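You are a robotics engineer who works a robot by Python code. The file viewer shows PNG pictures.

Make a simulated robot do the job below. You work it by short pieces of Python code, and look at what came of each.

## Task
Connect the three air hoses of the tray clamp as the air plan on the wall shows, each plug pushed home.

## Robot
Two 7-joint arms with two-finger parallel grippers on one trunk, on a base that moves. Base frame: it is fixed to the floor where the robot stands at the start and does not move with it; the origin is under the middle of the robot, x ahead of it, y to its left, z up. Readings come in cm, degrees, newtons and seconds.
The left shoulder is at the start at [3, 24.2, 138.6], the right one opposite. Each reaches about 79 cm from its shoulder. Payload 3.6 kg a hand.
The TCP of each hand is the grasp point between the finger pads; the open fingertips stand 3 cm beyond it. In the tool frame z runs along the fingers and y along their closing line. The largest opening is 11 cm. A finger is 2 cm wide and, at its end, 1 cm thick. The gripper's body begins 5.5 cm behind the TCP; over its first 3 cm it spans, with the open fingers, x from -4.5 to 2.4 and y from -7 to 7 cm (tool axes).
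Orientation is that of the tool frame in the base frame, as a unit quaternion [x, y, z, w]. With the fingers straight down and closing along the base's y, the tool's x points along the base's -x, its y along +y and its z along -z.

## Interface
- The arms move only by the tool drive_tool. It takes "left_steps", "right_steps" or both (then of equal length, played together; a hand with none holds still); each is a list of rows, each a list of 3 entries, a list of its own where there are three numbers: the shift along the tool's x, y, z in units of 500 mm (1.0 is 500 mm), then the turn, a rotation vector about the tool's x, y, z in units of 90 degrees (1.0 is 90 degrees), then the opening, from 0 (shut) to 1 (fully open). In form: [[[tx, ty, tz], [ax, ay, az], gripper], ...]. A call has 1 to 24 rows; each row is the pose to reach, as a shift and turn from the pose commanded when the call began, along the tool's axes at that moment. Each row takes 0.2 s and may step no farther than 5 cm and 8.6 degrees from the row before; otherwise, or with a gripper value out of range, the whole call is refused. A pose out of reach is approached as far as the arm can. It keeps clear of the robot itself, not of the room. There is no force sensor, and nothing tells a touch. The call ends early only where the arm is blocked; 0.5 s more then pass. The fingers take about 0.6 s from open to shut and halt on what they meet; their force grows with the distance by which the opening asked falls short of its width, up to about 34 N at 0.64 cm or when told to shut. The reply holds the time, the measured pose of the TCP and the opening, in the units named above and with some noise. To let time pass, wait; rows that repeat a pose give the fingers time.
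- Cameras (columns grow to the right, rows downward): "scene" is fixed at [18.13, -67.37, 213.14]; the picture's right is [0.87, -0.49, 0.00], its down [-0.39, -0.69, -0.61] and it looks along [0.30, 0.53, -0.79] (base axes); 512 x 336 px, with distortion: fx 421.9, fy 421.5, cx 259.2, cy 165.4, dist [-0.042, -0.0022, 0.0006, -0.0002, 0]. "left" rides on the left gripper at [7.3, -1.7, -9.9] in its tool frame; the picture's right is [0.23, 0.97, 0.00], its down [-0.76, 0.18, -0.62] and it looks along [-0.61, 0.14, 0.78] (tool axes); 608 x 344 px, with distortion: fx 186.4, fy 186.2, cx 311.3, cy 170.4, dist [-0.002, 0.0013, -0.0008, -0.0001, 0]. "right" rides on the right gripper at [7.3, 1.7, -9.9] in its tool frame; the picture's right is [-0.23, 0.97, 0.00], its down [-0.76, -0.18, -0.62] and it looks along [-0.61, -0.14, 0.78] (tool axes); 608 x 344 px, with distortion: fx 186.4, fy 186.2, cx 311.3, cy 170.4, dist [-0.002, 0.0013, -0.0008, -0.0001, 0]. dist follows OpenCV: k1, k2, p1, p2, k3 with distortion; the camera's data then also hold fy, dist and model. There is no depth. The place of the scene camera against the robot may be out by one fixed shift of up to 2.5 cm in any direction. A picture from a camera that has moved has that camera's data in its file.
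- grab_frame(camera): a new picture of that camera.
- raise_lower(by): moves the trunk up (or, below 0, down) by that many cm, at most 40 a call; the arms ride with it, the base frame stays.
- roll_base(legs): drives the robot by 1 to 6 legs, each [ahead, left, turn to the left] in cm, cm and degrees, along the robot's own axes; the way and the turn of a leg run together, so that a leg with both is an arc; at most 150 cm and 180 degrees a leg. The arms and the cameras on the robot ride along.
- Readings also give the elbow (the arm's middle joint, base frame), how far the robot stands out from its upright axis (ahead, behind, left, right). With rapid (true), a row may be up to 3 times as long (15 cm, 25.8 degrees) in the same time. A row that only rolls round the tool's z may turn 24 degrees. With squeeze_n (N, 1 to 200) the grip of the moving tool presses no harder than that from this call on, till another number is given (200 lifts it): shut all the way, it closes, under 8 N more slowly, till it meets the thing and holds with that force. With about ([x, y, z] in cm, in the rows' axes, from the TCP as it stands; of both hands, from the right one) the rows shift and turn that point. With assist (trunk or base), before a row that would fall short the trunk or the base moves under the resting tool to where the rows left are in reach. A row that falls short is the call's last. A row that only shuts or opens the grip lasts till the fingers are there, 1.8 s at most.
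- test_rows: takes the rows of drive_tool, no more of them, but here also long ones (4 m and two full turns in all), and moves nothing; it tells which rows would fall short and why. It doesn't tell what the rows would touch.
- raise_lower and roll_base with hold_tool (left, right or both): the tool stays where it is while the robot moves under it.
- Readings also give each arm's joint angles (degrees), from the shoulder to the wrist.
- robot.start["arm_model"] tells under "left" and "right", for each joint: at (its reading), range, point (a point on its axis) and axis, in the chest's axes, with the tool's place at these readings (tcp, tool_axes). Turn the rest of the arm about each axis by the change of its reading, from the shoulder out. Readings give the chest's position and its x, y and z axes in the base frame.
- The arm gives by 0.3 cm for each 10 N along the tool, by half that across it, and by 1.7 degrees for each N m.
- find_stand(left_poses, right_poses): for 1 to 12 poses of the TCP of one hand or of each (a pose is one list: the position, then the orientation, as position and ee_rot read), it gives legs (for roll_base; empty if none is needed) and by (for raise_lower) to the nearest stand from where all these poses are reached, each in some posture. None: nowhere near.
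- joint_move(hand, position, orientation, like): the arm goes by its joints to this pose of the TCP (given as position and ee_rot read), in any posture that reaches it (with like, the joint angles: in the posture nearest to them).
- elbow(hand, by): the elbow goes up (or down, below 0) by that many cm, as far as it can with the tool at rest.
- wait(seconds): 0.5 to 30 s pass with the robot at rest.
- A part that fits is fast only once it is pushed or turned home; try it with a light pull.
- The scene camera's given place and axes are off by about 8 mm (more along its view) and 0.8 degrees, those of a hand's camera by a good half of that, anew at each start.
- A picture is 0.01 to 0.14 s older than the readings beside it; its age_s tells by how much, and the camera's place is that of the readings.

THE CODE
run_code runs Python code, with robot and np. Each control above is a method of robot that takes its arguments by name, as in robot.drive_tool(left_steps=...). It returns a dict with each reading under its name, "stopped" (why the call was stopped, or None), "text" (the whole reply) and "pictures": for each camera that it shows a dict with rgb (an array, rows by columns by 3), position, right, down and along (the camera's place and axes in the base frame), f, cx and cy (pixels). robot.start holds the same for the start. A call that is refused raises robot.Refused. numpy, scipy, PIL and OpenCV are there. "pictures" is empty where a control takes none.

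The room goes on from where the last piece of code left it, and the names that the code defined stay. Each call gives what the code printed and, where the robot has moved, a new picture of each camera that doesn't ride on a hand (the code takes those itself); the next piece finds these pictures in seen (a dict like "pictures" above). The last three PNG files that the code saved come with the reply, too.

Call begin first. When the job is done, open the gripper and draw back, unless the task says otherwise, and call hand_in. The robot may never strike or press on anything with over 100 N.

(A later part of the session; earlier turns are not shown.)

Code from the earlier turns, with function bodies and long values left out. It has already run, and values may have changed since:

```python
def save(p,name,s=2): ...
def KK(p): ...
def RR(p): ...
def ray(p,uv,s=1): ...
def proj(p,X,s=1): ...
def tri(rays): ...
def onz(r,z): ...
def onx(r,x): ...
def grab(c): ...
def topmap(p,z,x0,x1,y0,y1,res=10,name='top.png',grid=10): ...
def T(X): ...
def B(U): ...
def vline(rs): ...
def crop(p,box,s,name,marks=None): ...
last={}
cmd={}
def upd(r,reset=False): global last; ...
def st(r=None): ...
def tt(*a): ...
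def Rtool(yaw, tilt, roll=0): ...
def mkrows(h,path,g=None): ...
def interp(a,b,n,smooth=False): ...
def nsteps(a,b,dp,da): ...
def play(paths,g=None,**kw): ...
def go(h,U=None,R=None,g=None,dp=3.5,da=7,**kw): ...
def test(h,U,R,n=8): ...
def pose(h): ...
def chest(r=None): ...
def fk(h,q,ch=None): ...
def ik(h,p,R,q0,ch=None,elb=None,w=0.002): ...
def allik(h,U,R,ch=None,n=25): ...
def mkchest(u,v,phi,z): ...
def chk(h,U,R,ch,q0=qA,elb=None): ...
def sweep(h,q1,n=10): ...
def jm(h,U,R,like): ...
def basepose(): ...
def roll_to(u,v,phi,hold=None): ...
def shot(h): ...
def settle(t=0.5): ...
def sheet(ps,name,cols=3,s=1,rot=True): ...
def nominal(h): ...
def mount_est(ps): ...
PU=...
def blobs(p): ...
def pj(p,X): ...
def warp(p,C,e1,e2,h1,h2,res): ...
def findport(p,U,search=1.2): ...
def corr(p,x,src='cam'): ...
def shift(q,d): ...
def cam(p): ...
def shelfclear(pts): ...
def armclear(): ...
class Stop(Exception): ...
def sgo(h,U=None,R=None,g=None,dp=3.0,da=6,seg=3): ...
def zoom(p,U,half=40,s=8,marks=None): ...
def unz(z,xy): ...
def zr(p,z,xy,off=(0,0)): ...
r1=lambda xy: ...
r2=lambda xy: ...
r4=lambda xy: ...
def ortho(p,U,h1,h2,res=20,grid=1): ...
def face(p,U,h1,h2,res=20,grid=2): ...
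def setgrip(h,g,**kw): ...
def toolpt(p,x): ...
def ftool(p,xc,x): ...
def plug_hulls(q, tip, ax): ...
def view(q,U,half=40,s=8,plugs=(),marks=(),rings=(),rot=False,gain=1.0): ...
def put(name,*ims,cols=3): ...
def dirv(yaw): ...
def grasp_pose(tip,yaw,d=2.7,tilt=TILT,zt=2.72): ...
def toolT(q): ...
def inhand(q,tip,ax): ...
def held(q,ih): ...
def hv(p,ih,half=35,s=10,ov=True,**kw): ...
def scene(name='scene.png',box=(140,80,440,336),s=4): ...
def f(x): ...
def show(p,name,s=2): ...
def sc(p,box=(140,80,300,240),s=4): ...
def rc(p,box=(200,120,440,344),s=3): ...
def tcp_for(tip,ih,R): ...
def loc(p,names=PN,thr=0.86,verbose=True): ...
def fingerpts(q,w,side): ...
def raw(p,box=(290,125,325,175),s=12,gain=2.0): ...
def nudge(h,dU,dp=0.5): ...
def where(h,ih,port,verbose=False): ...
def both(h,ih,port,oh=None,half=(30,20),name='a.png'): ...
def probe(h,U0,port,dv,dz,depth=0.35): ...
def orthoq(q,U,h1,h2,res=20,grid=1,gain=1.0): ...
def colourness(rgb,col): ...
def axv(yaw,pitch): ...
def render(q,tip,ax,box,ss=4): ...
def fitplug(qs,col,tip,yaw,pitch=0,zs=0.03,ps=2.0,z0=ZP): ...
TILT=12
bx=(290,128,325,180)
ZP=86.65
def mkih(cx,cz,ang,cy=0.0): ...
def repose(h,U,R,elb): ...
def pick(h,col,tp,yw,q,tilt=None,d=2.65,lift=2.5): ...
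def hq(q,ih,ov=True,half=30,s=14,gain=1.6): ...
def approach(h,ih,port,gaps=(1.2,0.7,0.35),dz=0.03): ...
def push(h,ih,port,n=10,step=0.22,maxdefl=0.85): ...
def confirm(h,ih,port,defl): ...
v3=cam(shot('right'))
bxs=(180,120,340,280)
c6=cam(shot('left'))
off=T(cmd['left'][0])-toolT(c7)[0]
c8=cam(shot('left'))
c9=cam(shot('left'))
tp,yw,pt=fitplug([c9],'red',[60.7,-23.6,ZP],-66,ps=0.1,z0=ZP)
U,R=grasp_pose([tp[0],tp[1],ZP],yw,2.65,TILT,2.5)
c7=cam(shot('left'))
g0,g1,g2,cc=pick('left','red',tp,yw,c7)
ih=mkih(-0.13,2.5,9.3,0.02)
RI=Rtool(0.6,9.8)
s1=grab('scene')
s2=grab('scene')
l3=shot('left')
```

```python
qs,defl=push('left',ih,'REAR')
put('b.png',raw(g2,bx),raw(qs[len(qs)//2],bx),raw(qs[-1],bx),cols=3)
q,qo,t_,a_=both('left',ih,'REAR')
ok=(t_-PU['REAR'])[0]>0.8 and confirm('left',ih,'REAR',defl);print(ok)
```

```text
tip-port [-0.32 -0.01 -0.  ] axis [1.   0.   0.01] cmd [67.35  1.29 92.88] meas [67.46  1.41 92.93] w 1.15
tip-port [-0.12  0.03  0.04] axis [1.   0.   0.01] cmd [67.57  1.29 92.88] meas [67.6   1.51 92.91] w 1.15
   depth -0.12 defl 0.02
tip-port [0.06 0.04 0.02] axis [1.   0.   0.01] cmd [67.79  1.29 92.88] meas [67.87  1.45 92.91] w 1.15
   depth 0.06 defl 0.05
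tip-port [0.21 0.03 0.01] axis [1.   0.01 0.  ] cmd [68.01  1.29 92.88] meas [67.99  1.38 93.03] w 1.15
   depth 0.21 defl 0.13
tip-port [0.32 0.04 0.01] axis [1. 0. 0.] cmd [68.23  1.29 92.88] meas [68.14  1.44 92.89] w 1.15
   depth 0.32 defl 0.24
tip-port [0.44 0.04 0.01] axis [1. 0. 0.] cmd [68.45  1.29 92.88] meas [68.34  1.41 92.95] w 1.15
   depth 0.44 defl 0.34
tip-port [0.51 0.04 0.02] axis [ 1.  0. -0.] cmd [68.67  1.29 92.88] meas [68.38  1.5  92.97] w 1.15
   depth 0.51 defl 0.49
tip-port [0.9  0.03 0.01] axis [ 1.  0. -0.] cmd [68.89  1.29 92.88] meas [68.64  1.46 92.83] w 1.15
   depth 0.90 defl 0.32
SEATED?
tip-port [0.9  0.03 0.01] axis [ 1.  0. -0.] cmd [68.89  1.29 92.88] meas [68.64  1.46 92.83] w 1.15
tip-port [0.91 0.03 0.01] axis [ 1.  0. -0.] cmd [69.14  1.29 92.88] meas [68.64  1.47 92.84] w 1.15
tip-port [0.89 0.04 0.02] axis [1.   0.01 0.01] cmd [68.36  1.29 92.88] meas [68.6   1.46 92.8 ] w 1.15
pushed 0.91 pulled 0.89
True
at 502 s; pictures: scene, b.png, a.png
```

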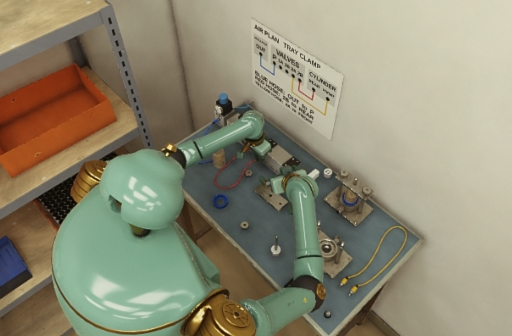

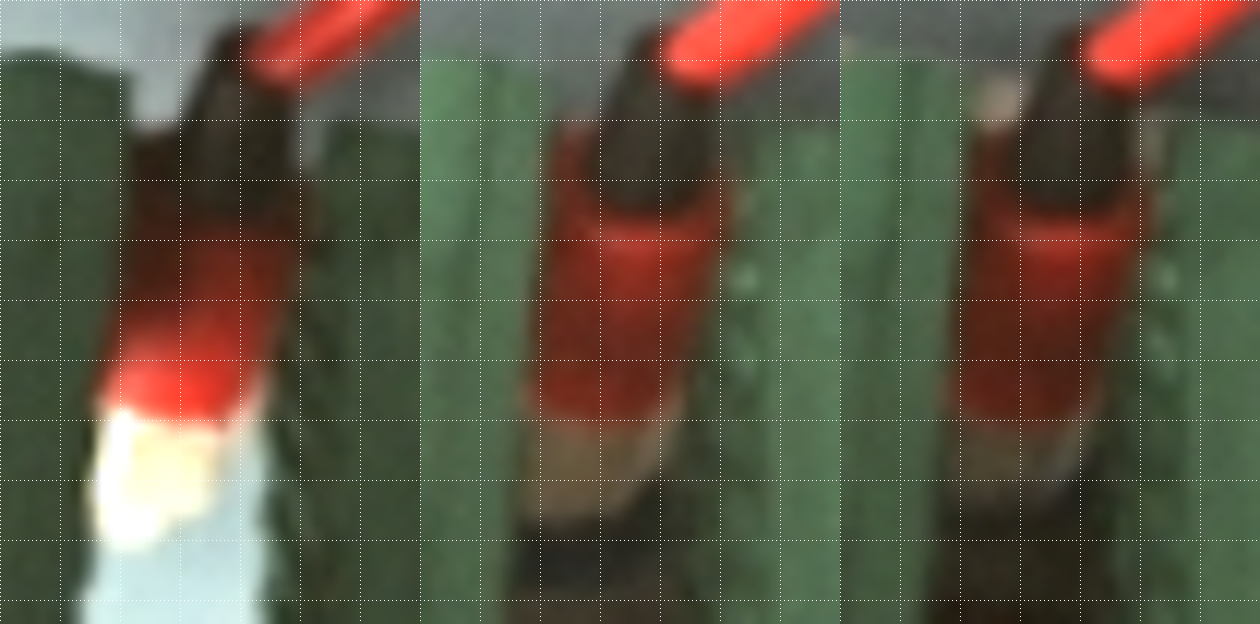

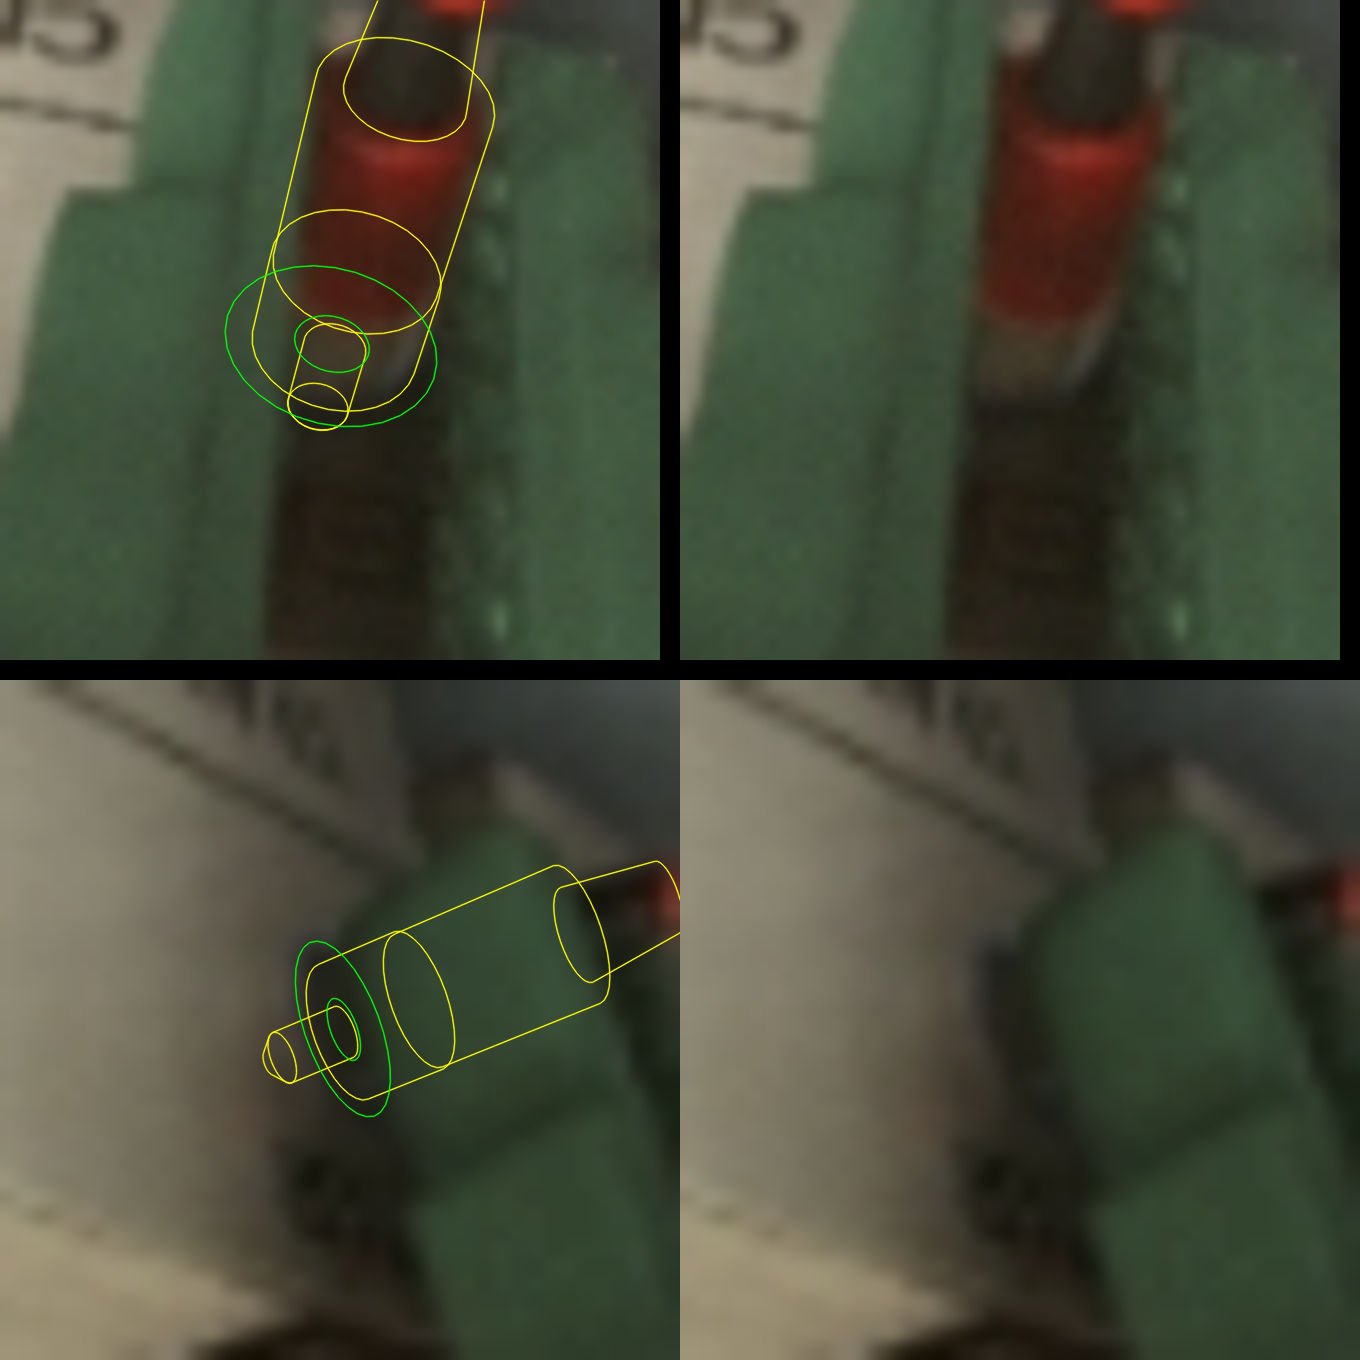

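```python
setgrip('left',0.22); nudge('left',[-1.2,0,3.5],dp=1.0)
sgo('right',[58,-26,111],Rtool(55,50));sgo('right',[55,-45,114],Rtool(30,35));sgo('right',[50,-58,114],Rtool(10,30))
sgo('left',[62,-4,104],Rtool(0,18));settle();c1=loc(shot('left'));show(c1,'left.png')
tpY,ywY,pt=fitplug([v3],'yellow',[54.6,-54.6,ZP],-178,ps=0.1,z0=ZP)
tpY2,ywY2,pt=fitplug([v3],'yellow',[54.4,-50.8,ZP],-178,ps=0.1,z0=ZP)
U,R=grasp_pose([tpY[0],tpY[1],ZP],ywY,2.65,TILT,2.5);print(U)
for stand in [(12,-52,0,128.7),(12,-58,0,128.7),(10,-46,-15,128.7),(10,-50,-20,128.7)]:
    ch=mkchest(*stand);ch=(ch[0]+B([1.5,0,0]),ch[1]);print(stand)
    q=np.array([50,5,-45,70,100,-130,-80.])
    q=chk('left',U,R,ch,q);q=chk('left',U+[0,0,12],R,ch,q);q=chk('left',U+[3,0,22],Rtool(-150,5),ch,q)
```

```text
loc left ['1A', 'FRONT'] [ 0.08  0.03 -0.04  0.09 -0.02 -0.12] cost 2.1
fit tip [ 54.65 -54.56  86.66] centre [ 57.3  -54.42  86.66] yaw -176.8 pitch -0.0
fit tip [ 54.4  -50.73  86.66] centre [ 57.05 -50.61  86.66] yaw -177.3 pitch -0.0
[ 57.82 -54.39  89.1 ]
(12, -52, 0, 128.7)
left [ 57.82 -54.39  89.1 ] err 0.0 [  51.   -7.  -56.   52.   86. -121.  -88.] elb [ 41. -34. 110.]
left [ 57.82 -54.39 101.1 ] err 0.0 [  65.   -1.  -65.   67.  117. -135.  -65.] elb [ 45. -31. 116.]
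left [ 60.82 -54.39 111.1 ] err 0.0 [  79.    1.  -67.   70.  125. -134.  -36.] elb [ 47. -30. 123.]
(12, -58, 0, 128.7)
left [ 57.82 -54.39  89.1 ] err 0.0 [  47.    2.  -52.   64.   90. -128.  -85.] elb [ 40. -35. 108.]
left [ 57.82 -54.39 101.1 ] err 0.0 [  64.    9.  -64.   77.  121. -137.  -64.] elb [ 45. -31. 115.]
left [ 60.82 -54.39 111.1 ] err 0.0 [  79.   12.  -68.   79.  129. -134.  -36.] elb [ 47. -30. 123.]
(10, -46, -15, 128.7)
left [ 57.82 -54.39  89.1 ] err 0.0 [  49.    0.  -49.   57.   86. -122.  -79.] elb [ 43. -32. 109.]
left [ 57.82 -54.39 101.1 ] err 0.0 [  63.    8.  -59.   71.  116. -136.  -56.] elb [ 48. -29. 115.]
left [ 60.82 -54.39 111.1 ] err 0.0 [  78.   11.  -65.   74.  125. -135.  -27.] elb [ 51. -28. 122.]
(10, -50, -20, 128.7)
left [ 57.82 -54.39  89.1 ] err 0.0 [  43.   14.  -46.   74.   93. -128.  -72.] elb [ 45. -31. 107.]
left [ 57.82 -54.39 101.1 ] err 0.0 [  60.   22.  -58.   86.  122. -136.  -51.] elb [ 50. -28. 114.]
left [ 60.82 -54.39 111.1 ] err 0.0 [  76.   26.  -65.   88.  130. -134.  -22.] elb [ 53. -27. 122.]
at 511 s; pictures: scene, left.png
```

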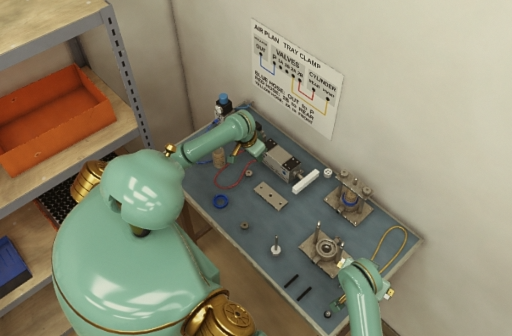

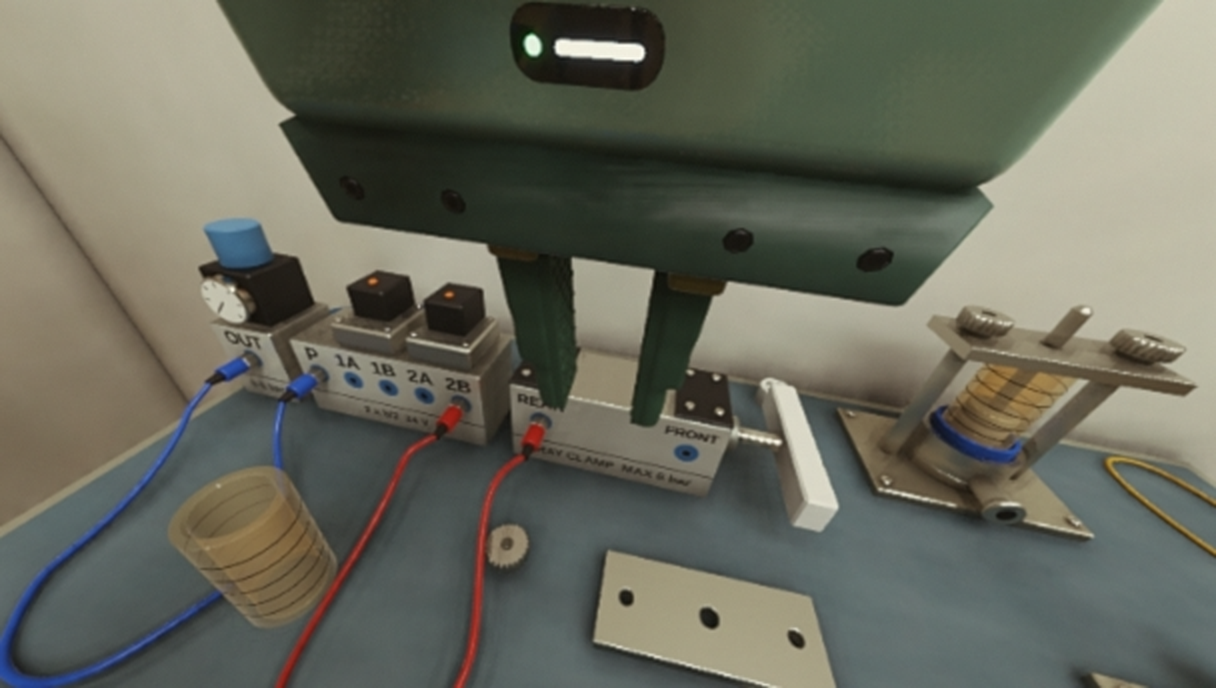

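```python
sgo('left',[58,-8,112],Rtool(-60,15));sgo('right',[42,-62,112],Rtool(0,35))
roll_to(11,-56,0);st();show(shot('right'),'right.png')
sgo('left',[57,-50,110],Rtool(-120,10));sgo('left',U+[0,0,19],R);st()
test('left',U,R)
settle();c6=cam(shot('left'));show(c6,'left.png')
```

```text
OFF right 2.2924186197072602 t: 516.1
left_position: [58.35, 5.66, 112.23]
left_ee_rot: [0.393, 0.91, -0.052, 0.121]
left_grip_width: 2.44
left_joint angles: [62.1, 30.2, -40.9, 101.6, 120.4, -138.9, 45.6]
left_elbow: [34.05, 22.43, 115.61]
right_position: [57.04, -49.36, 112.44]
right_ee_rot: [-0.134, 0.948, 0.038, 0.287]
right_grip_width: 10.95
right_joint angles: [43.1, 104.8, -45.9, 143.9, 82.2, -63.1, 69.7]
right_elbow: 
t 516.1 stopped None base [14.29, -21.38, 13.5] chest [16.58, -20.79, 128.69]
left T [ 58.08  -7.97 112.23] z [ 0.13 -0.23 -0.97] x [-0.48  0.84 -0.26] w 2.44 elb [ 38.31  13.96 115.61] [62.1, 30.2, -40.9, 101.6, 120.4, -138.9, 45.6]
right T [ 44.1  -61.2  112.44] z [ 0.55  0.02 -0.83] x [-0.83 -0.04 -0.55] w 10.95 elb [ 11.49 -78.8  134.5 ] [43.1, 104.8, -45.9, 143.9, 82.2, -63.1, 69.7]
Traceback (most recent call last):
  File "code81", line 2, in <module>
    sgo('left',[58,-8,112],Rtool(-60,15));sgo('right',[42,-62,112],Rtool(0,35))
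                                          ~~~^^^^^^^^^^^^^^^^^^^^^^^^^^^^^^^^^^
  File "code19", line 22, in sgo
    upd(r,True); st(); raise Stop(str(r['stopped']))
                       ^^^^^^^^^^^^^^^^^^^^^^^^^^^^^
Stop: None
at 516 s; pictures: scene
```

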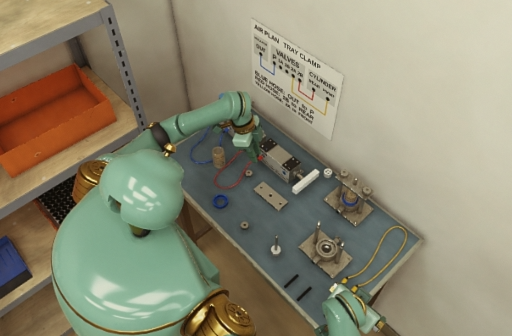

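```python
sgo('right',[54,-62,112],Rtool(0,35));upd(robot.elbow(hand='right',by=-12));st()
roll_to(11,-56,0);st();show(shot('right'),'right.png')
sgo('left',[57,-50,110],Rtool(-120,10));sgo('left',U+[0,0,19],R);st()
test('left',U,R)
settle();c6=cam(shot('left'));show(c6,'left.png')
```

```text
t 518.7 stopped None base [14.29, -21.38, 13.5] chest [16.63, -20.77, 128.74]
left T [ 58.09  -7.92 112.02] z [ 0.13 -0.23 -0.97] x [-0.48  0.84 -0.26] w 2.44 elb [ 38.41  14.2  115.65] [62.0, 30.2, -40.8, 101.6, 120.3, -138.9, 45.6]
right T [ 54.17 -62.09 111.87] z [ 0.57  0.01 -0.82] x [-0.82  0.   -0.57] w 10.95 elb [ 21.14 -74.03 112.7 ] [20.6, 56.2, -0.4, 125.3, 89.0, -112.5, 66.0]
base (array([ 10.79, -56.  ]), np.float64(-0.049999999999998934)) None
t 521.5 stopped None base [23.43, -52.0, 13.3] chest [26.12, -51.56, 128.72]
left T [ 60.24 -40.3  112.01] z [ 0.13 -0.23 -0.97] x [-0.48  0.84 -0.26] w 2.44 elb [ 39.97 -18.21 116.  ] [62.0, 30.2, -40.8, 101.6, 120.3, -138.9, 45.6]
right T [ 56.03 -94.37 111.82] z [ 0.57  0.   -0.82] x [-0.82  0.01 -0.57] w 10.95 elb [  22.93 -106.48  112.96] [20.9, 56.3, -0.8, 125.3, 88.9, -112.6, 66.3]
t 529.1 stopped None base [23.42, -51.97, 13.4] chest [26.06, -51.69, 128.81]
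left T [ 57.74 -54.14 108.19] z [-0.2  -0.01 -0.98] x [ 0.98  0.05 -0.2 ] w 2.44 elb [ 45.74 -30.71 120.88] [77.5, 7.7, -67.6, 75.1, 133.6, -140.4, -58.1]
right T [ 56.   -94.3  111.91] z [ 0.57  0.   -0.82] x [-0.82  0.   -0.57] w 10.95 elb [  23.11 -106.    112.78] [20.9, 56.3, -0.8, 125.3, 89.0, -112.6, 66.3]
every row is in reach
at 530 s; pictures: scene, right.png, left.png
```

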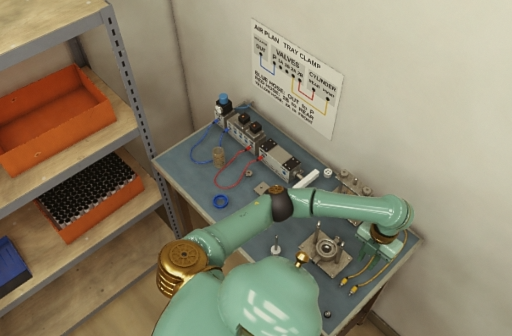

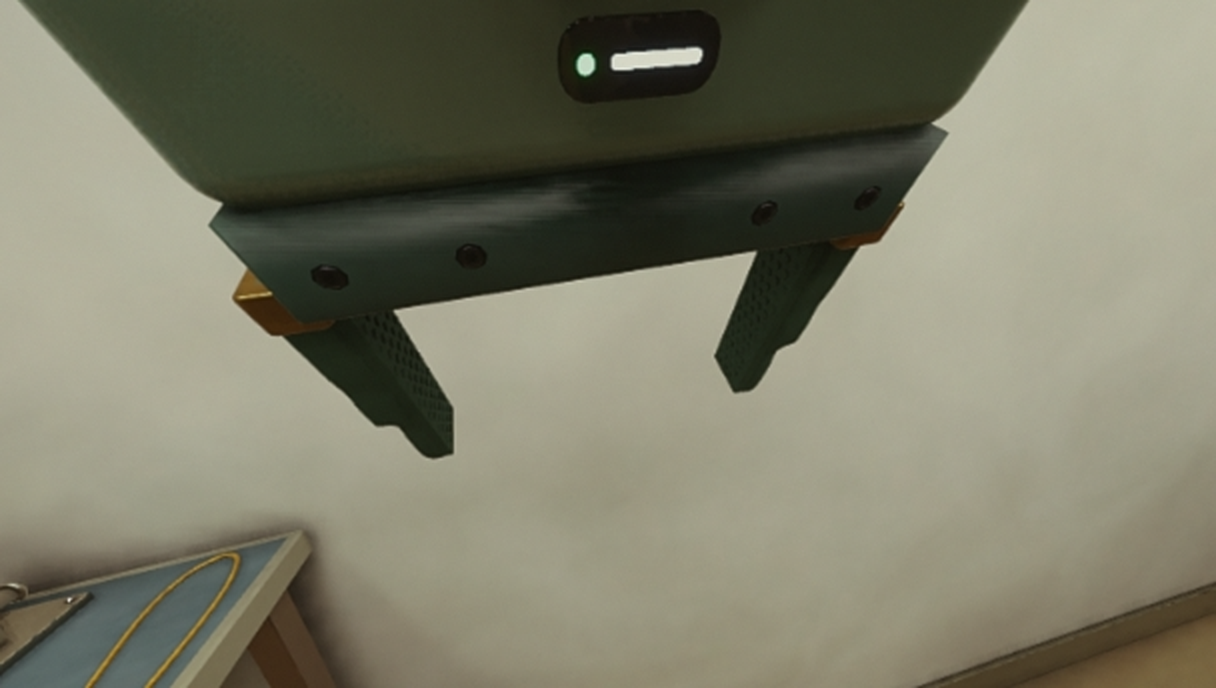

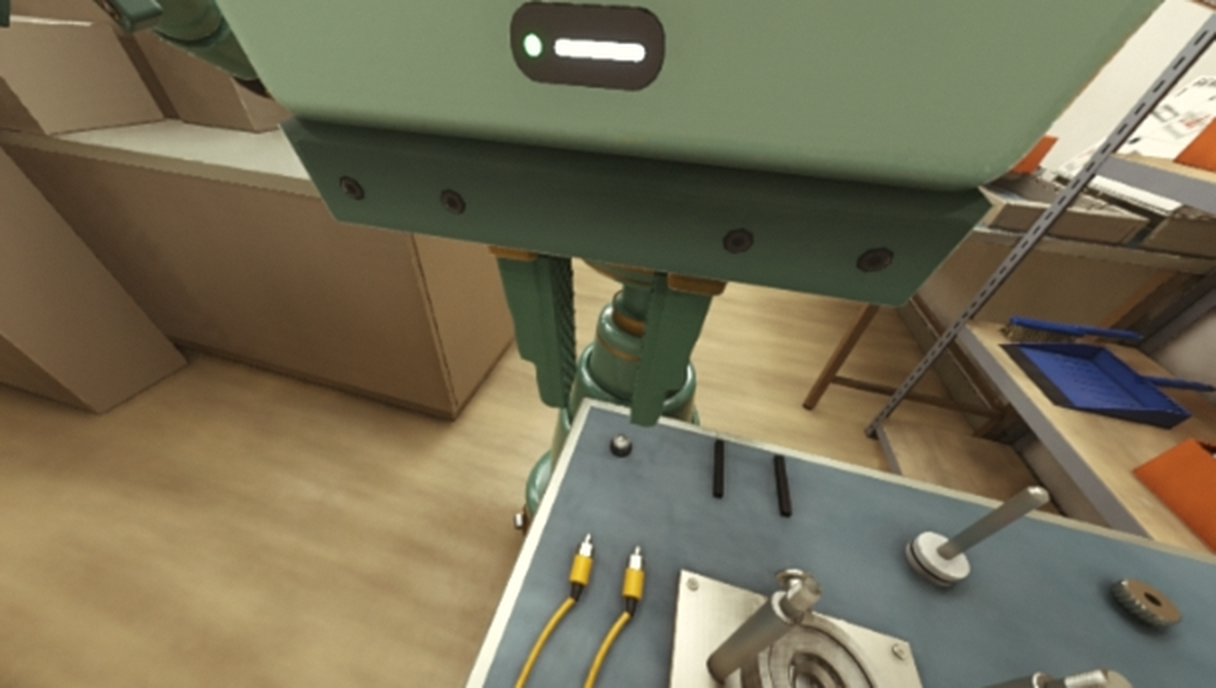

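```python
def postclear():
    p,R_,pts=fk('left',last['left_joint angles']);a,b=T(pts[3]),T(pts[5])
    return [round(float(min(np.linalg.norm(a+(b-a)*s_-np.array(P)) for s_ in np.linspace(0,1,30))),1) for P in([60.2,-44.6,101],[60.2,-35.3,101],[48.9,-28.6,96.5])]
sgo('left',U+[0,0,9],R,dp=2);print(postclear())
sgo('left',U+[0,0,3],R,dp=1.5);print(postclear());settle();c7=cam(shot('left'))
tp,yw,pt=fitplug([c7],'yellow',tpY,ywY,ps=0.1,z0=ZP)
g0,g1,g2,cc=pick('left','yellow',tp,yw,c7);print(postclear())
ih=mkih(cc[0],2.52,12,0.0)
put('b.png',raw(g0,bx,gain=1.0),raw(g1,bx,gain=1.0),raw(g2,bx,gain=1.0));put('a.png',hq(g2,ih,gain=1.0),hq(g2,ih,False,gain=1.0));show(g2,'left.png')
```

```text
[15.8, 18.1, 18.8]
[11.3, 15.6, 16.9]
fit tip [ 54.65 -54.42  86.68] centre [ 57.3  -54.32  86.68] yaw -177.9 pitch 0.0
fit tip [ 54.65 -54.42  86.68] centre [ 57.3  -54.32  86.68] yaw -177.8 pitch 0.0
cmd z 89.00972592715145 cam z 89.12584566858129 meas 89.21
fit tip [ 54.7  -54.61  86.68] centre [ 57.35 -54.44  86.68] yaw -176.3 pitch 0.0
centre in tool [-0.05 -0.01  2.51] [-0.98  0.03  0.2 ]
width 1.15 1.15
[11.0, 15.6, 16.9]
at 539 s; pictures: scene, b.png, a.png, left.png
```

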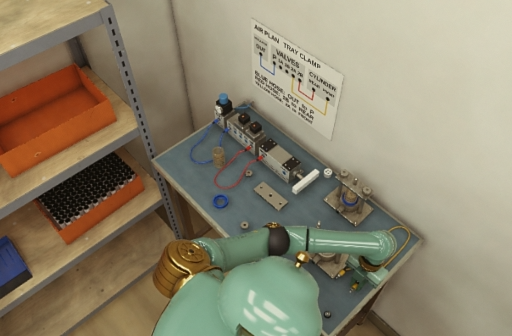

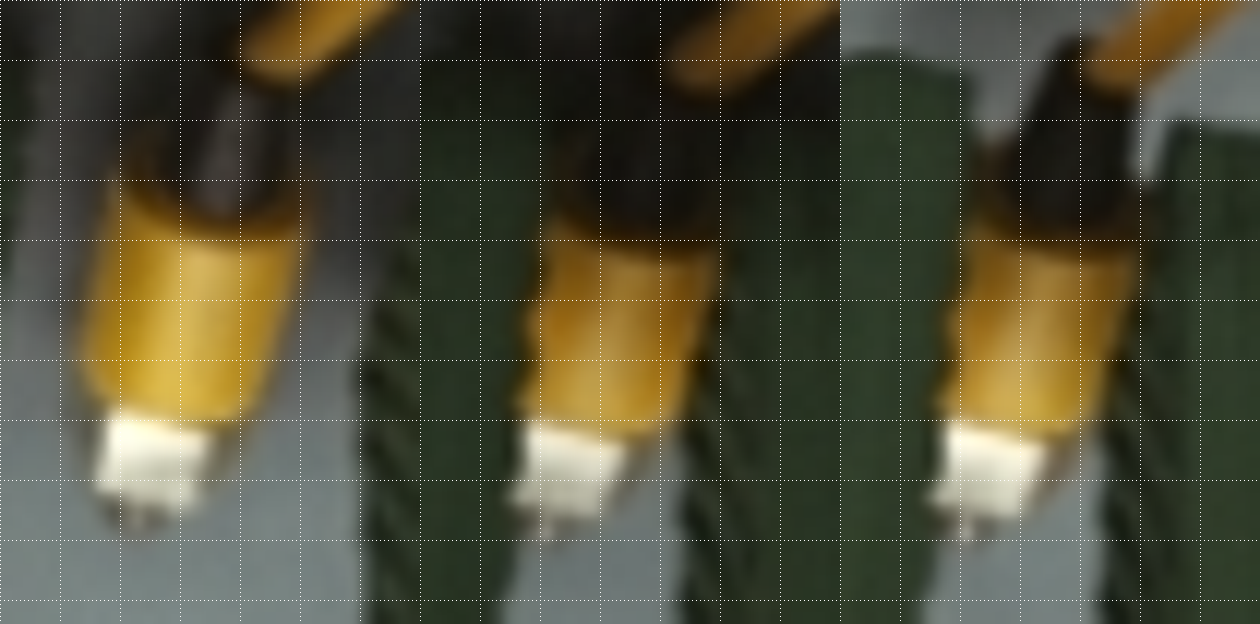

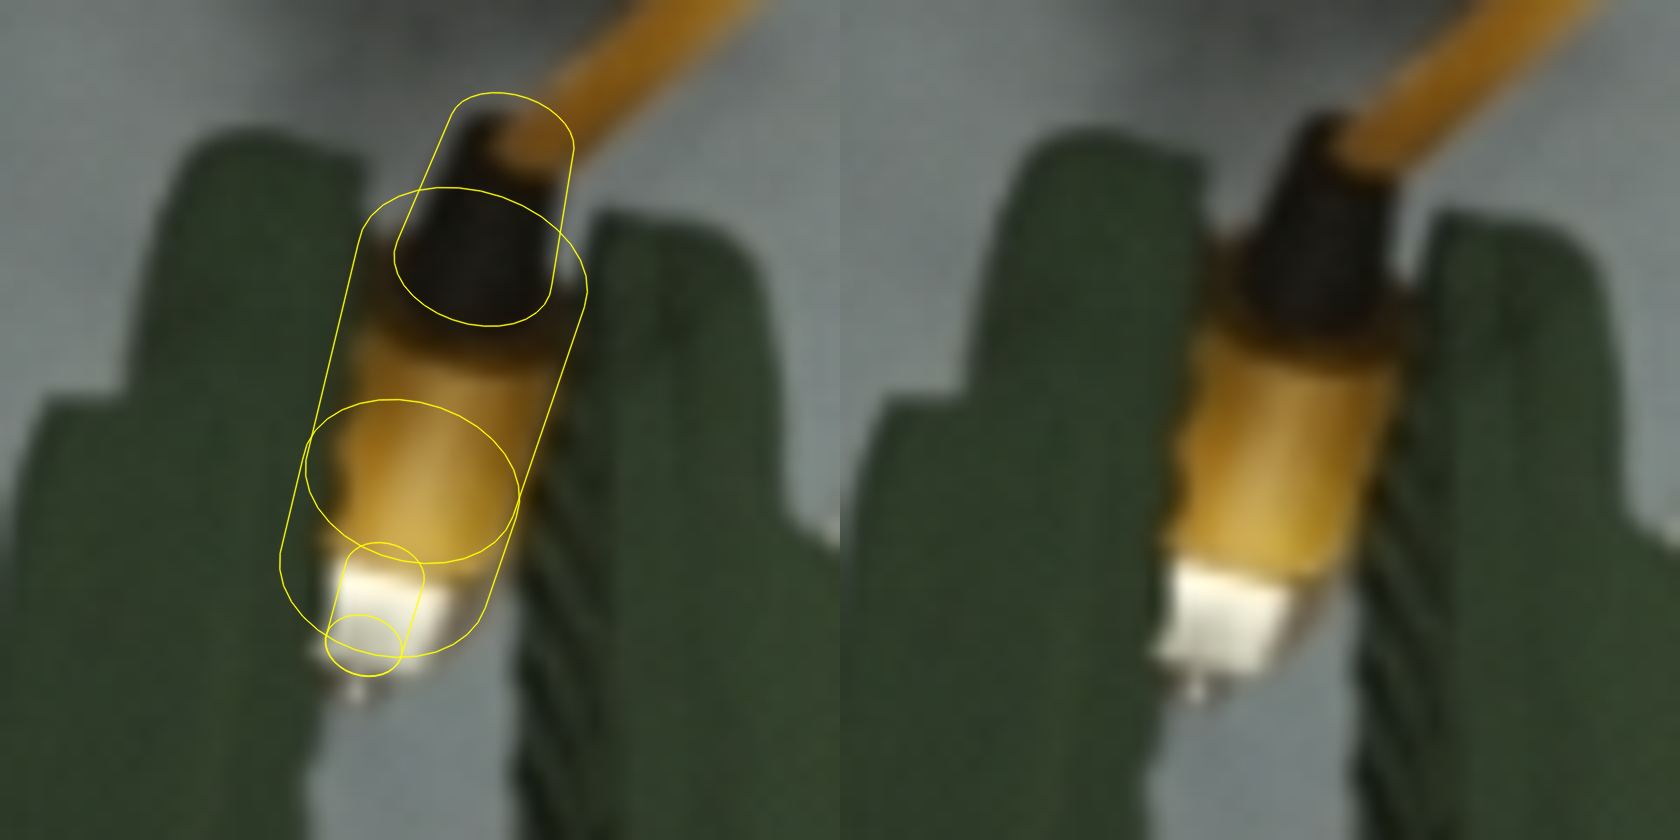

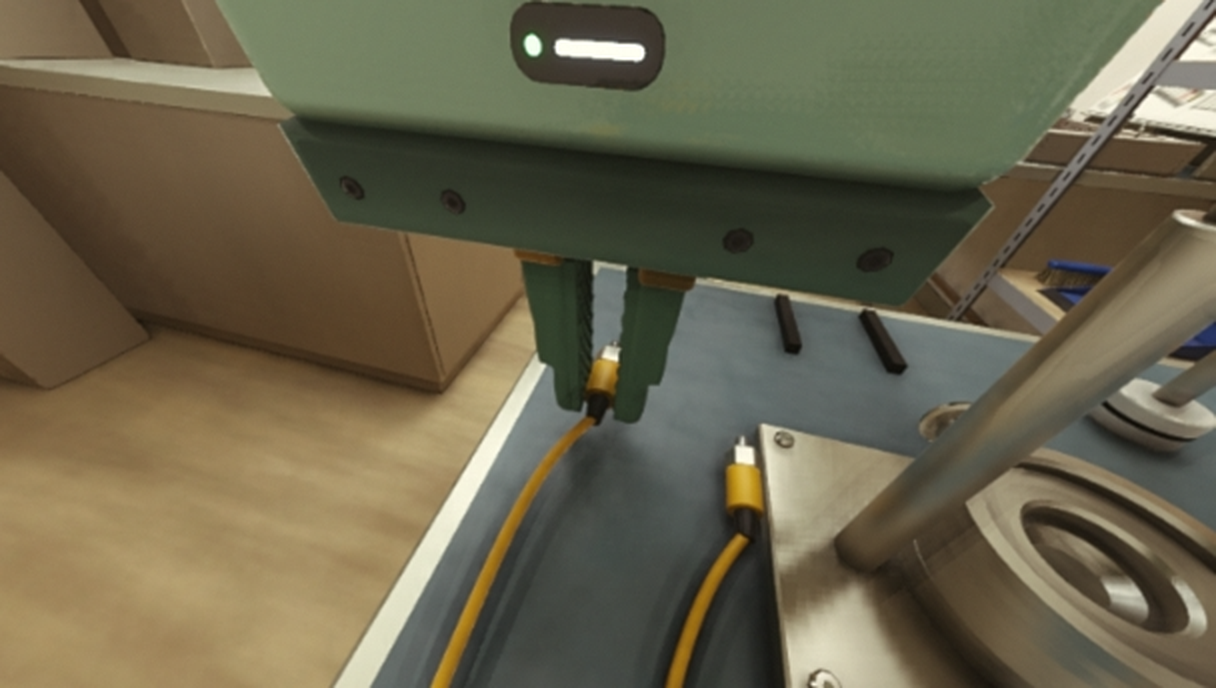

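```python
ih=mkih(-0.16,2.47,11,0.0)
bxy=(300,150,460,310)
sgo('left',[59,-54.5,104],Rtool(-177,10),dp=1.2)
sgo('left',[62,-54.5,111],Rtool(-170,4),dp=1.2,da=4);settle();s1=grab('scene')
upd(robot.raise_lower(by=12),True);st();s2=grab('scene')
put('a.png',sc(s1,bxy),sc(s2,bxy))
ch=chest();q=np.array(last['right_joint angles'])
for U_,R_ in [([58,-80,112],Rtool(70,45))]: q=chk('right',U_,R_,ch,q)
```

```text
t 548.2 stopped None base [23.42, -51.97, 13.4] chest [24.3, -51.93, 140.69]
left T [ 61.92 -54.31 123.08] z [-0.06 -0.01 -1.  ] x [ 0.98  0.17 -0.06] w 1.15 elb [ 44.76 -32.29 137.64] [83.6, 5.2, -73.3, 63.4, 124.7, -127.6, -68.1]
right T [ 56.08 -94.22 123.74] z [ 0.57  0.   -0.82] x [-0.82  0.   -0.57] w 10.95 elb [  21.27 -109.96  133.42] [34.8, 73.1, -28.1, 121.4, 85.9, -89.8, 66.2]
right [58, -80, 112] err 0.0 [ 26.  42. -21.  96. 108. -89. -24.] elb [  26. -100.  120.]
at 548 s; pictures: scene, a.png
```

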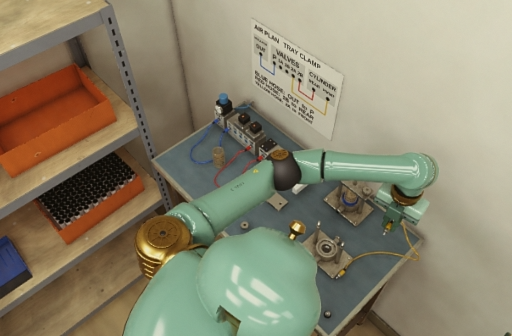

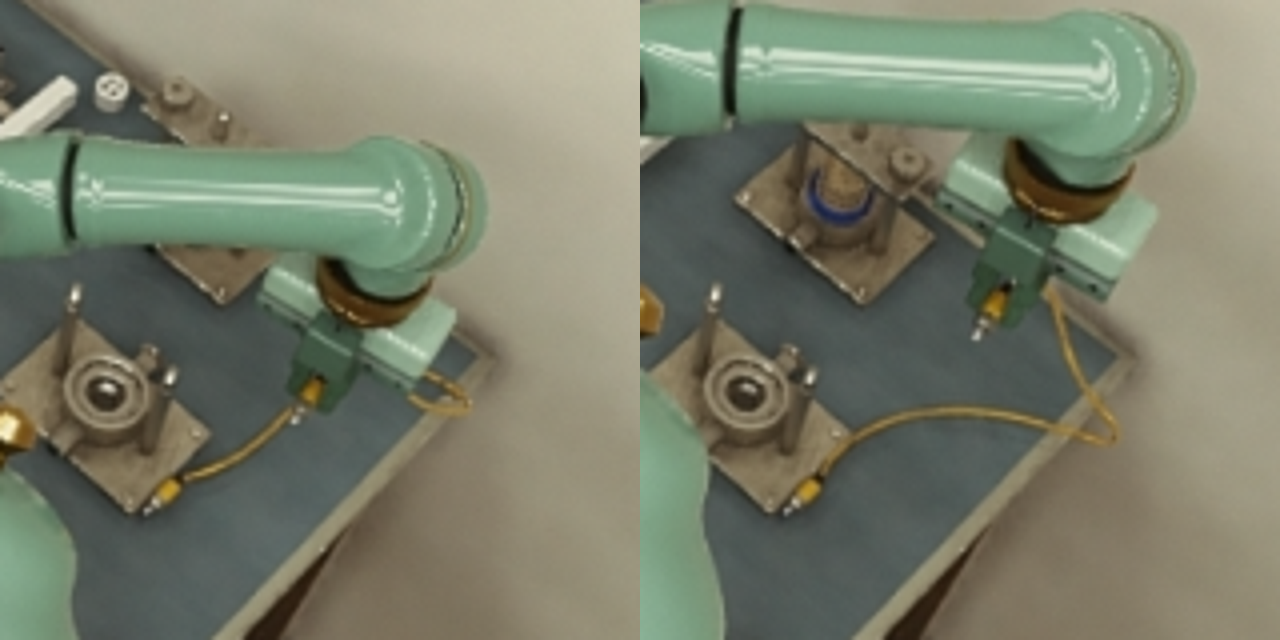

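```python
sgo('left',[62,-55,130],Rtool(-120,10),dp=1.2,da=5);settle();s1=grab('scene')
sgo('left',[63,-55,138],Rtool(-60,25),dp=1.2,da=5);settle();s2=grab('scene')
sgo('left',[63,-54,145],Rtool(-25,50),dp=1.0,da=5);settle()
sgo('right',[56,-86,116],Rtool(50,45));sgo('right',[57,-80,110],Rtool(72,55));settle();o=shot('right');s3=grab('scene');st()
put('a.png',sc(s1,bxy),sc(s2,bxy),sc(s3,bxy));show(o,'right.png')
```

```text
t 568.4 stopped None base [23.42, -51.97, 13.4] chest [24.3, -51.89, 140.64]
left T [ 63.06 -54.06 145.09] z [ 0.69 -0.32 -0.65] x [-0.59  0.27 -0.76] w 1.15 elb [ 40.89 -21.27 152.28] [114.4, 26.1, -88.1, 100.3, 95.3, -79.7, 79.5]
right T [ 56.81 -80.05 110.  ] z [ 0.26  0.78 -0.57] x [-0.17 -0.55 -0.82] w 10.95 elb [  23.92 -102.96  121.76] [24.0, 49.1, -29.1, 93.2, 119.6, -70.7, -44.2]
at 569 s; pictures: scene, a.png, right.png
```

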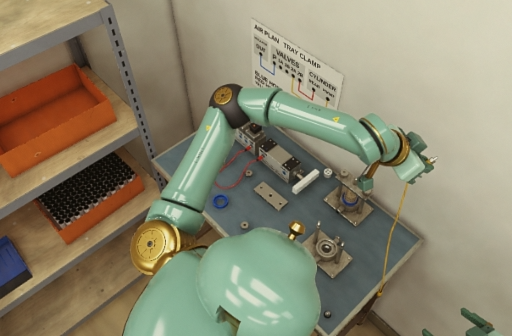

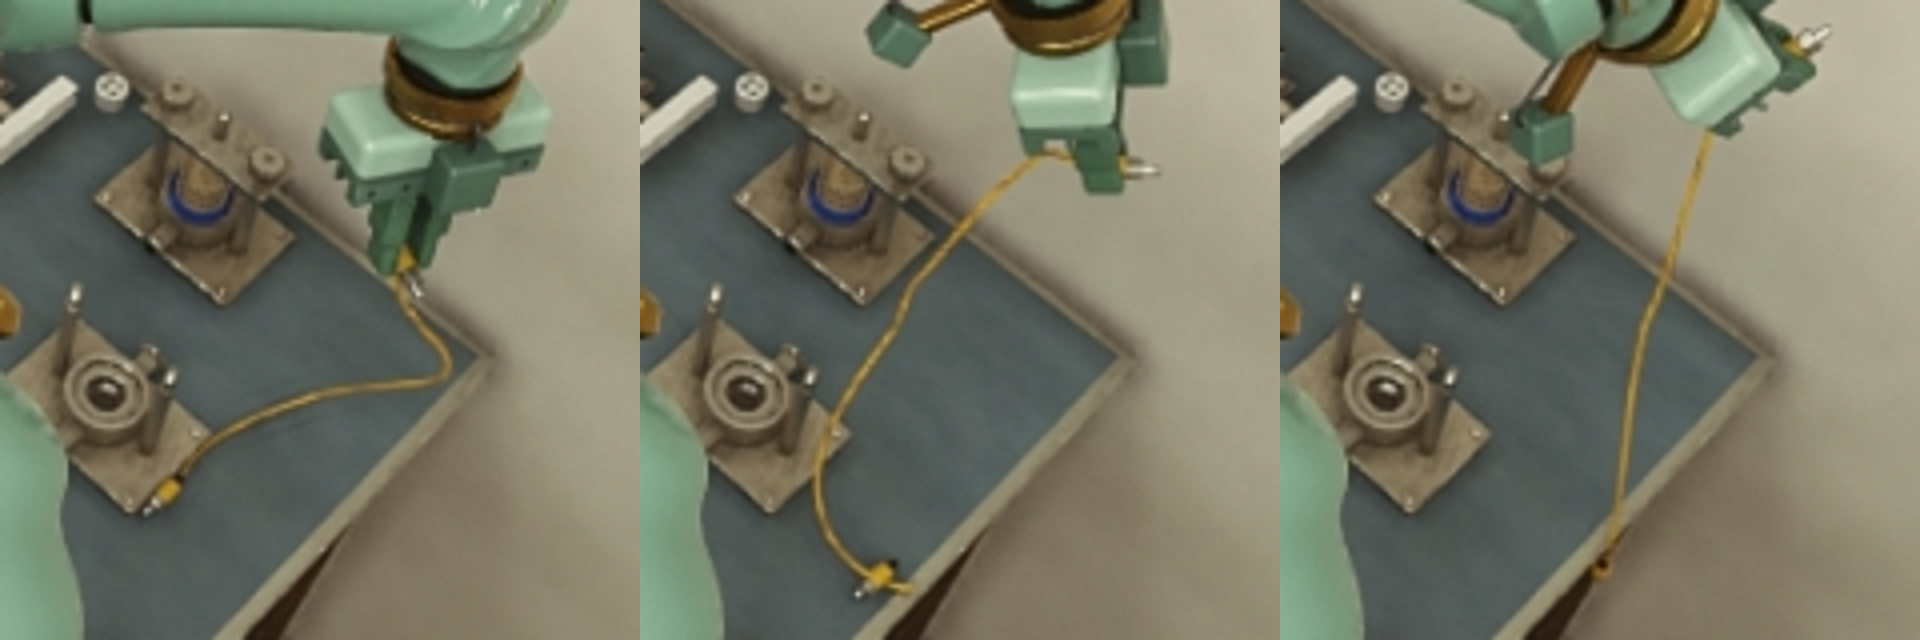

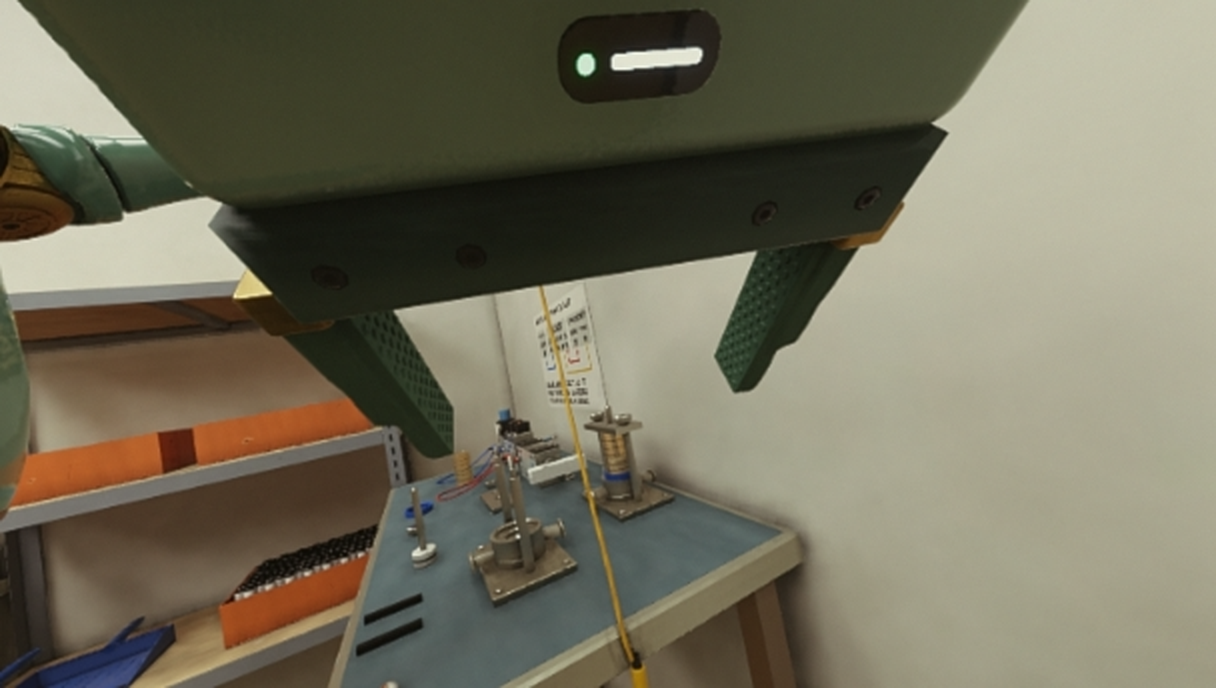

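```python
sgo('left',[63,-61,145],Rtool(-25,65),dp=1.0,da=5)
upd(robot.elbow(hand='left',by=-15));print(T(last['left_elbow']),last['left_joint angles'])
upd(robot.raise_lower(by=14),True);print(last['stopped'],T(last['left_position']),T(last['left_elbow']),last['left_joint angles'])
sgo('left',[64,-58,170],Rtool(-15,75),dp=1.0,da=4);settle(2);st()
show(shot('right'),'right.png')
```

```text
[ 44.66 -30.69 136.1 ] [79.5, 6.9, -53.0, 102.5, 62.8, -105.7, 80.1]
None [ 63.26 -61.12 158.73] [ 43.31 -33.09 147.02] [72.2, 1.8, -45.5, 101.2, 58.2, -109.0, 73.3]
t 585.9 stopped None base [23.42, -51.97, 13.4] chest [23.66, -52.12, 154.82]
left T [ 63.74 -57.99 170.22] z [ 0.93 -0.25 -0.26] x [-0.25  0.07 -0.97] w 1.15 elb [ 44.09 -34.39 153.35] [83.2, -0.8, -40.5, 96.8, 54.1, -115.2, 77.4]
right T [ 56.89 -80.09 124.  ] z [ 0.26  0.78 -0.57] x [-0.17 -0.55 -0.82] w 10.95 elb [  24.19 -102.89  135.79] [24.7, 48.3, -30.2, 91.0, 120.1, -71.1, -44.8]
at 586 s; pictures: scene, right.png
```

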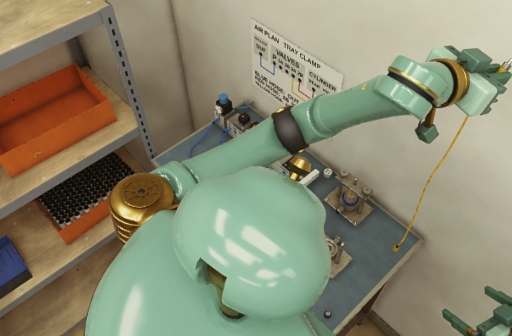

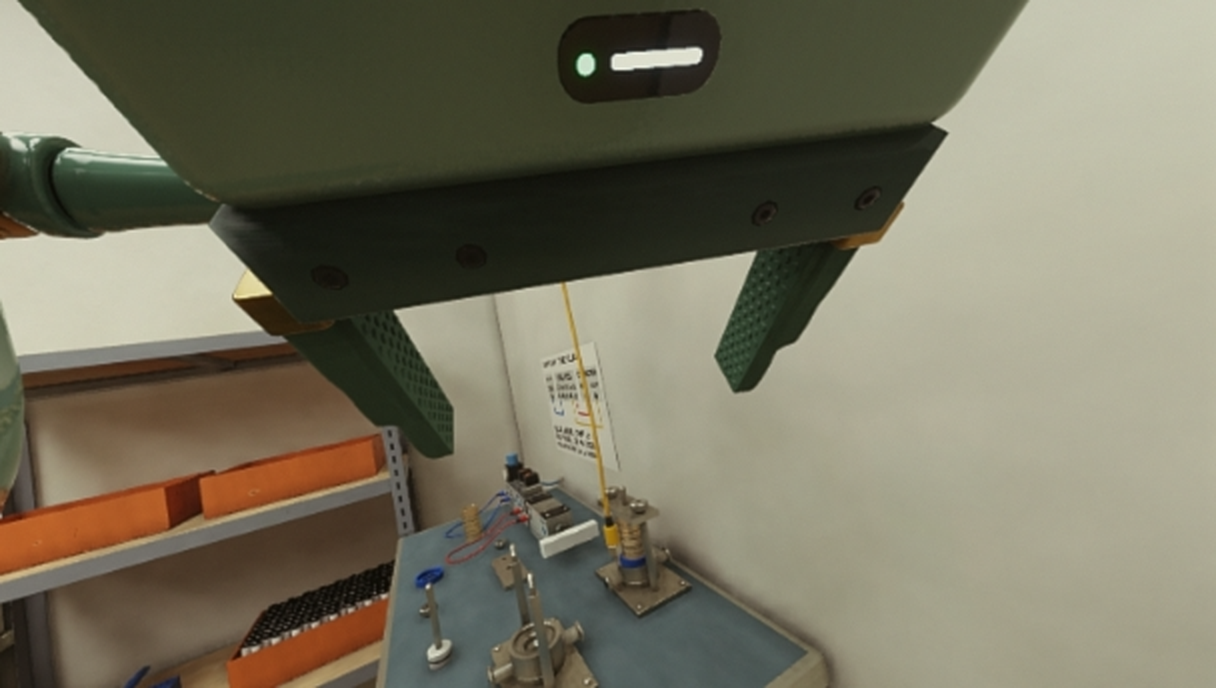

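```python
o=shot('right');s1=grab('scene')
def unflip(xy,s=2): return np.array([607,343])-((np.array(xy,float)+0.5)/s-0.5)
print(tt(ray(s1,(396,248)),ray(cam(o),unflip((613,537)))))
b=(B([66,-25,170]),Rtool(0,75));r=play({'left':interp(cmd['left'],b,40,smooth=True)});print(r['stopped'],T(last['left_elbow']))
roll_to(9,-24,0,hold='left');settle(2);st()
o=shot('right');show(o,'right.png')
```

```text
(array([ 66.13, -57.18, 106.49]), [0.19, 0.19])
None [ 38.92 -15.62 149.25]
base (array([  9.12, -24.11]), np.float64(-0.15000000000000036)) None
t 608.1 stopped None base [14.44, -21.36, 13.2] chest [14.6, -21.5, 154.93]
left T [ 66.09 -24.9  170.26] z [ 0.97 -0.01 -0.26] x [-0.26  0.   -0.97] w 1.15 elb [ 42.17  -5.11 155.02] [86.1, -5.4, -43.0, 84.2, 43.6, -118.2, 83.4]
right T [ 55.26 -48.13 124.11] z [ 0.25  0.78 -0.57] x [-0.17 -0.54 -0.82] w 10.95 elb [ 22.25 -70.83 136.12] [24.6, 48.2, -30.2, 90.8, 120.0, -71.1, -45.0]
at 608 s; pictures: scene, right.png
```

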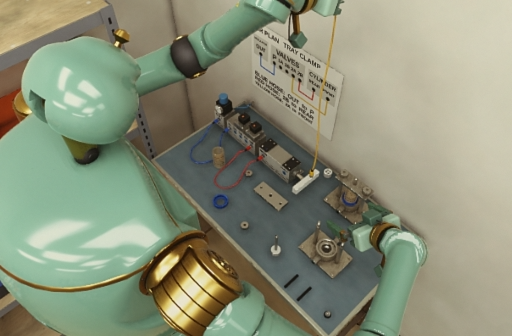

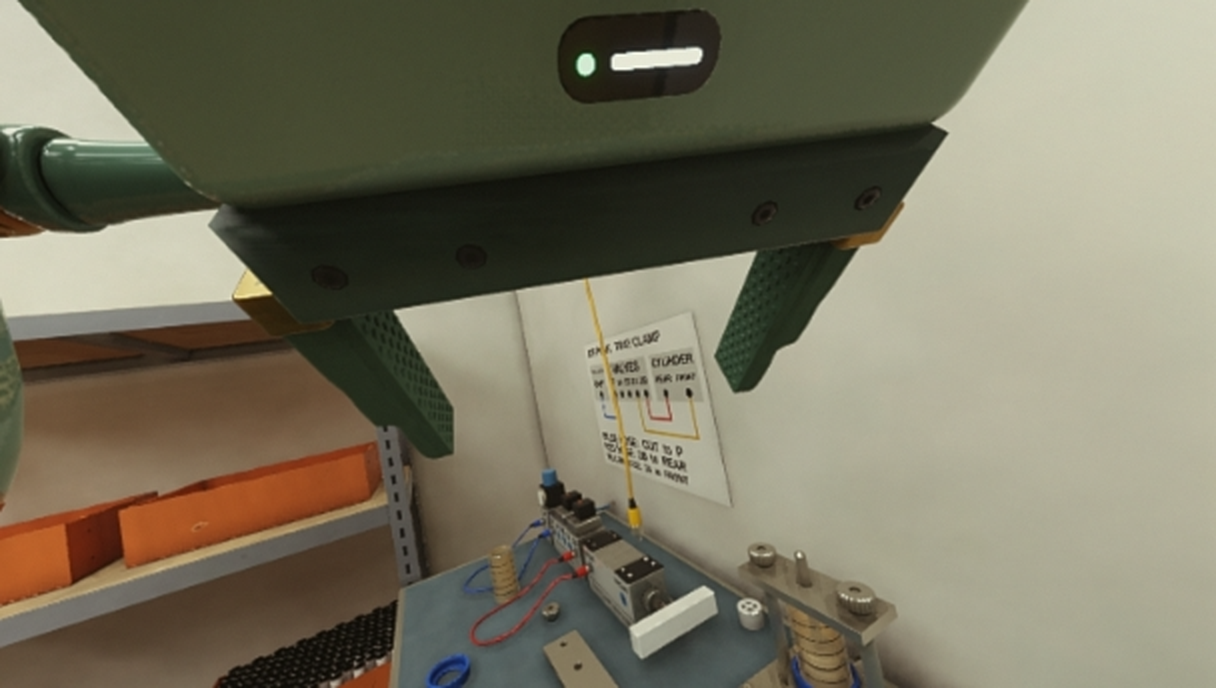

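```python
upd(robot.raise_lower(by=-12),True);print(last['stopped'],T(last['left_position']),T(last['left_elbow']),T(last['right_position']))
settle(1)
sgo('left',[65,-25,151.5],Rtool(0,70),dp=0.8,da=4);settle(1);s1=grab('scene');o1=shot('right')
sgo('left',[57,-16,143],Rtool(0,65),dp=0.8,da=4);settle();s2=grab('scene');o2=shot('right');print(T(last['left_elbow']),last['left_joint angles'])
bxs=(180,110,360,290)
put('a.png',sc(s1,bxs),rc(o1),sc(s2,bxs),rc(o2),cols=2)
```

```text
None [ 65.87 -24.8  158.35] [ 39.32 -13.48 137.83] [ 55.15 -48.09 112.12]
[ 35.68  -6.67 124.01] [47.9, -9.8, -27.8, 124.1, 38.9, -144.5, 75.1]
at 626 s; pictures: scene, a.png
```

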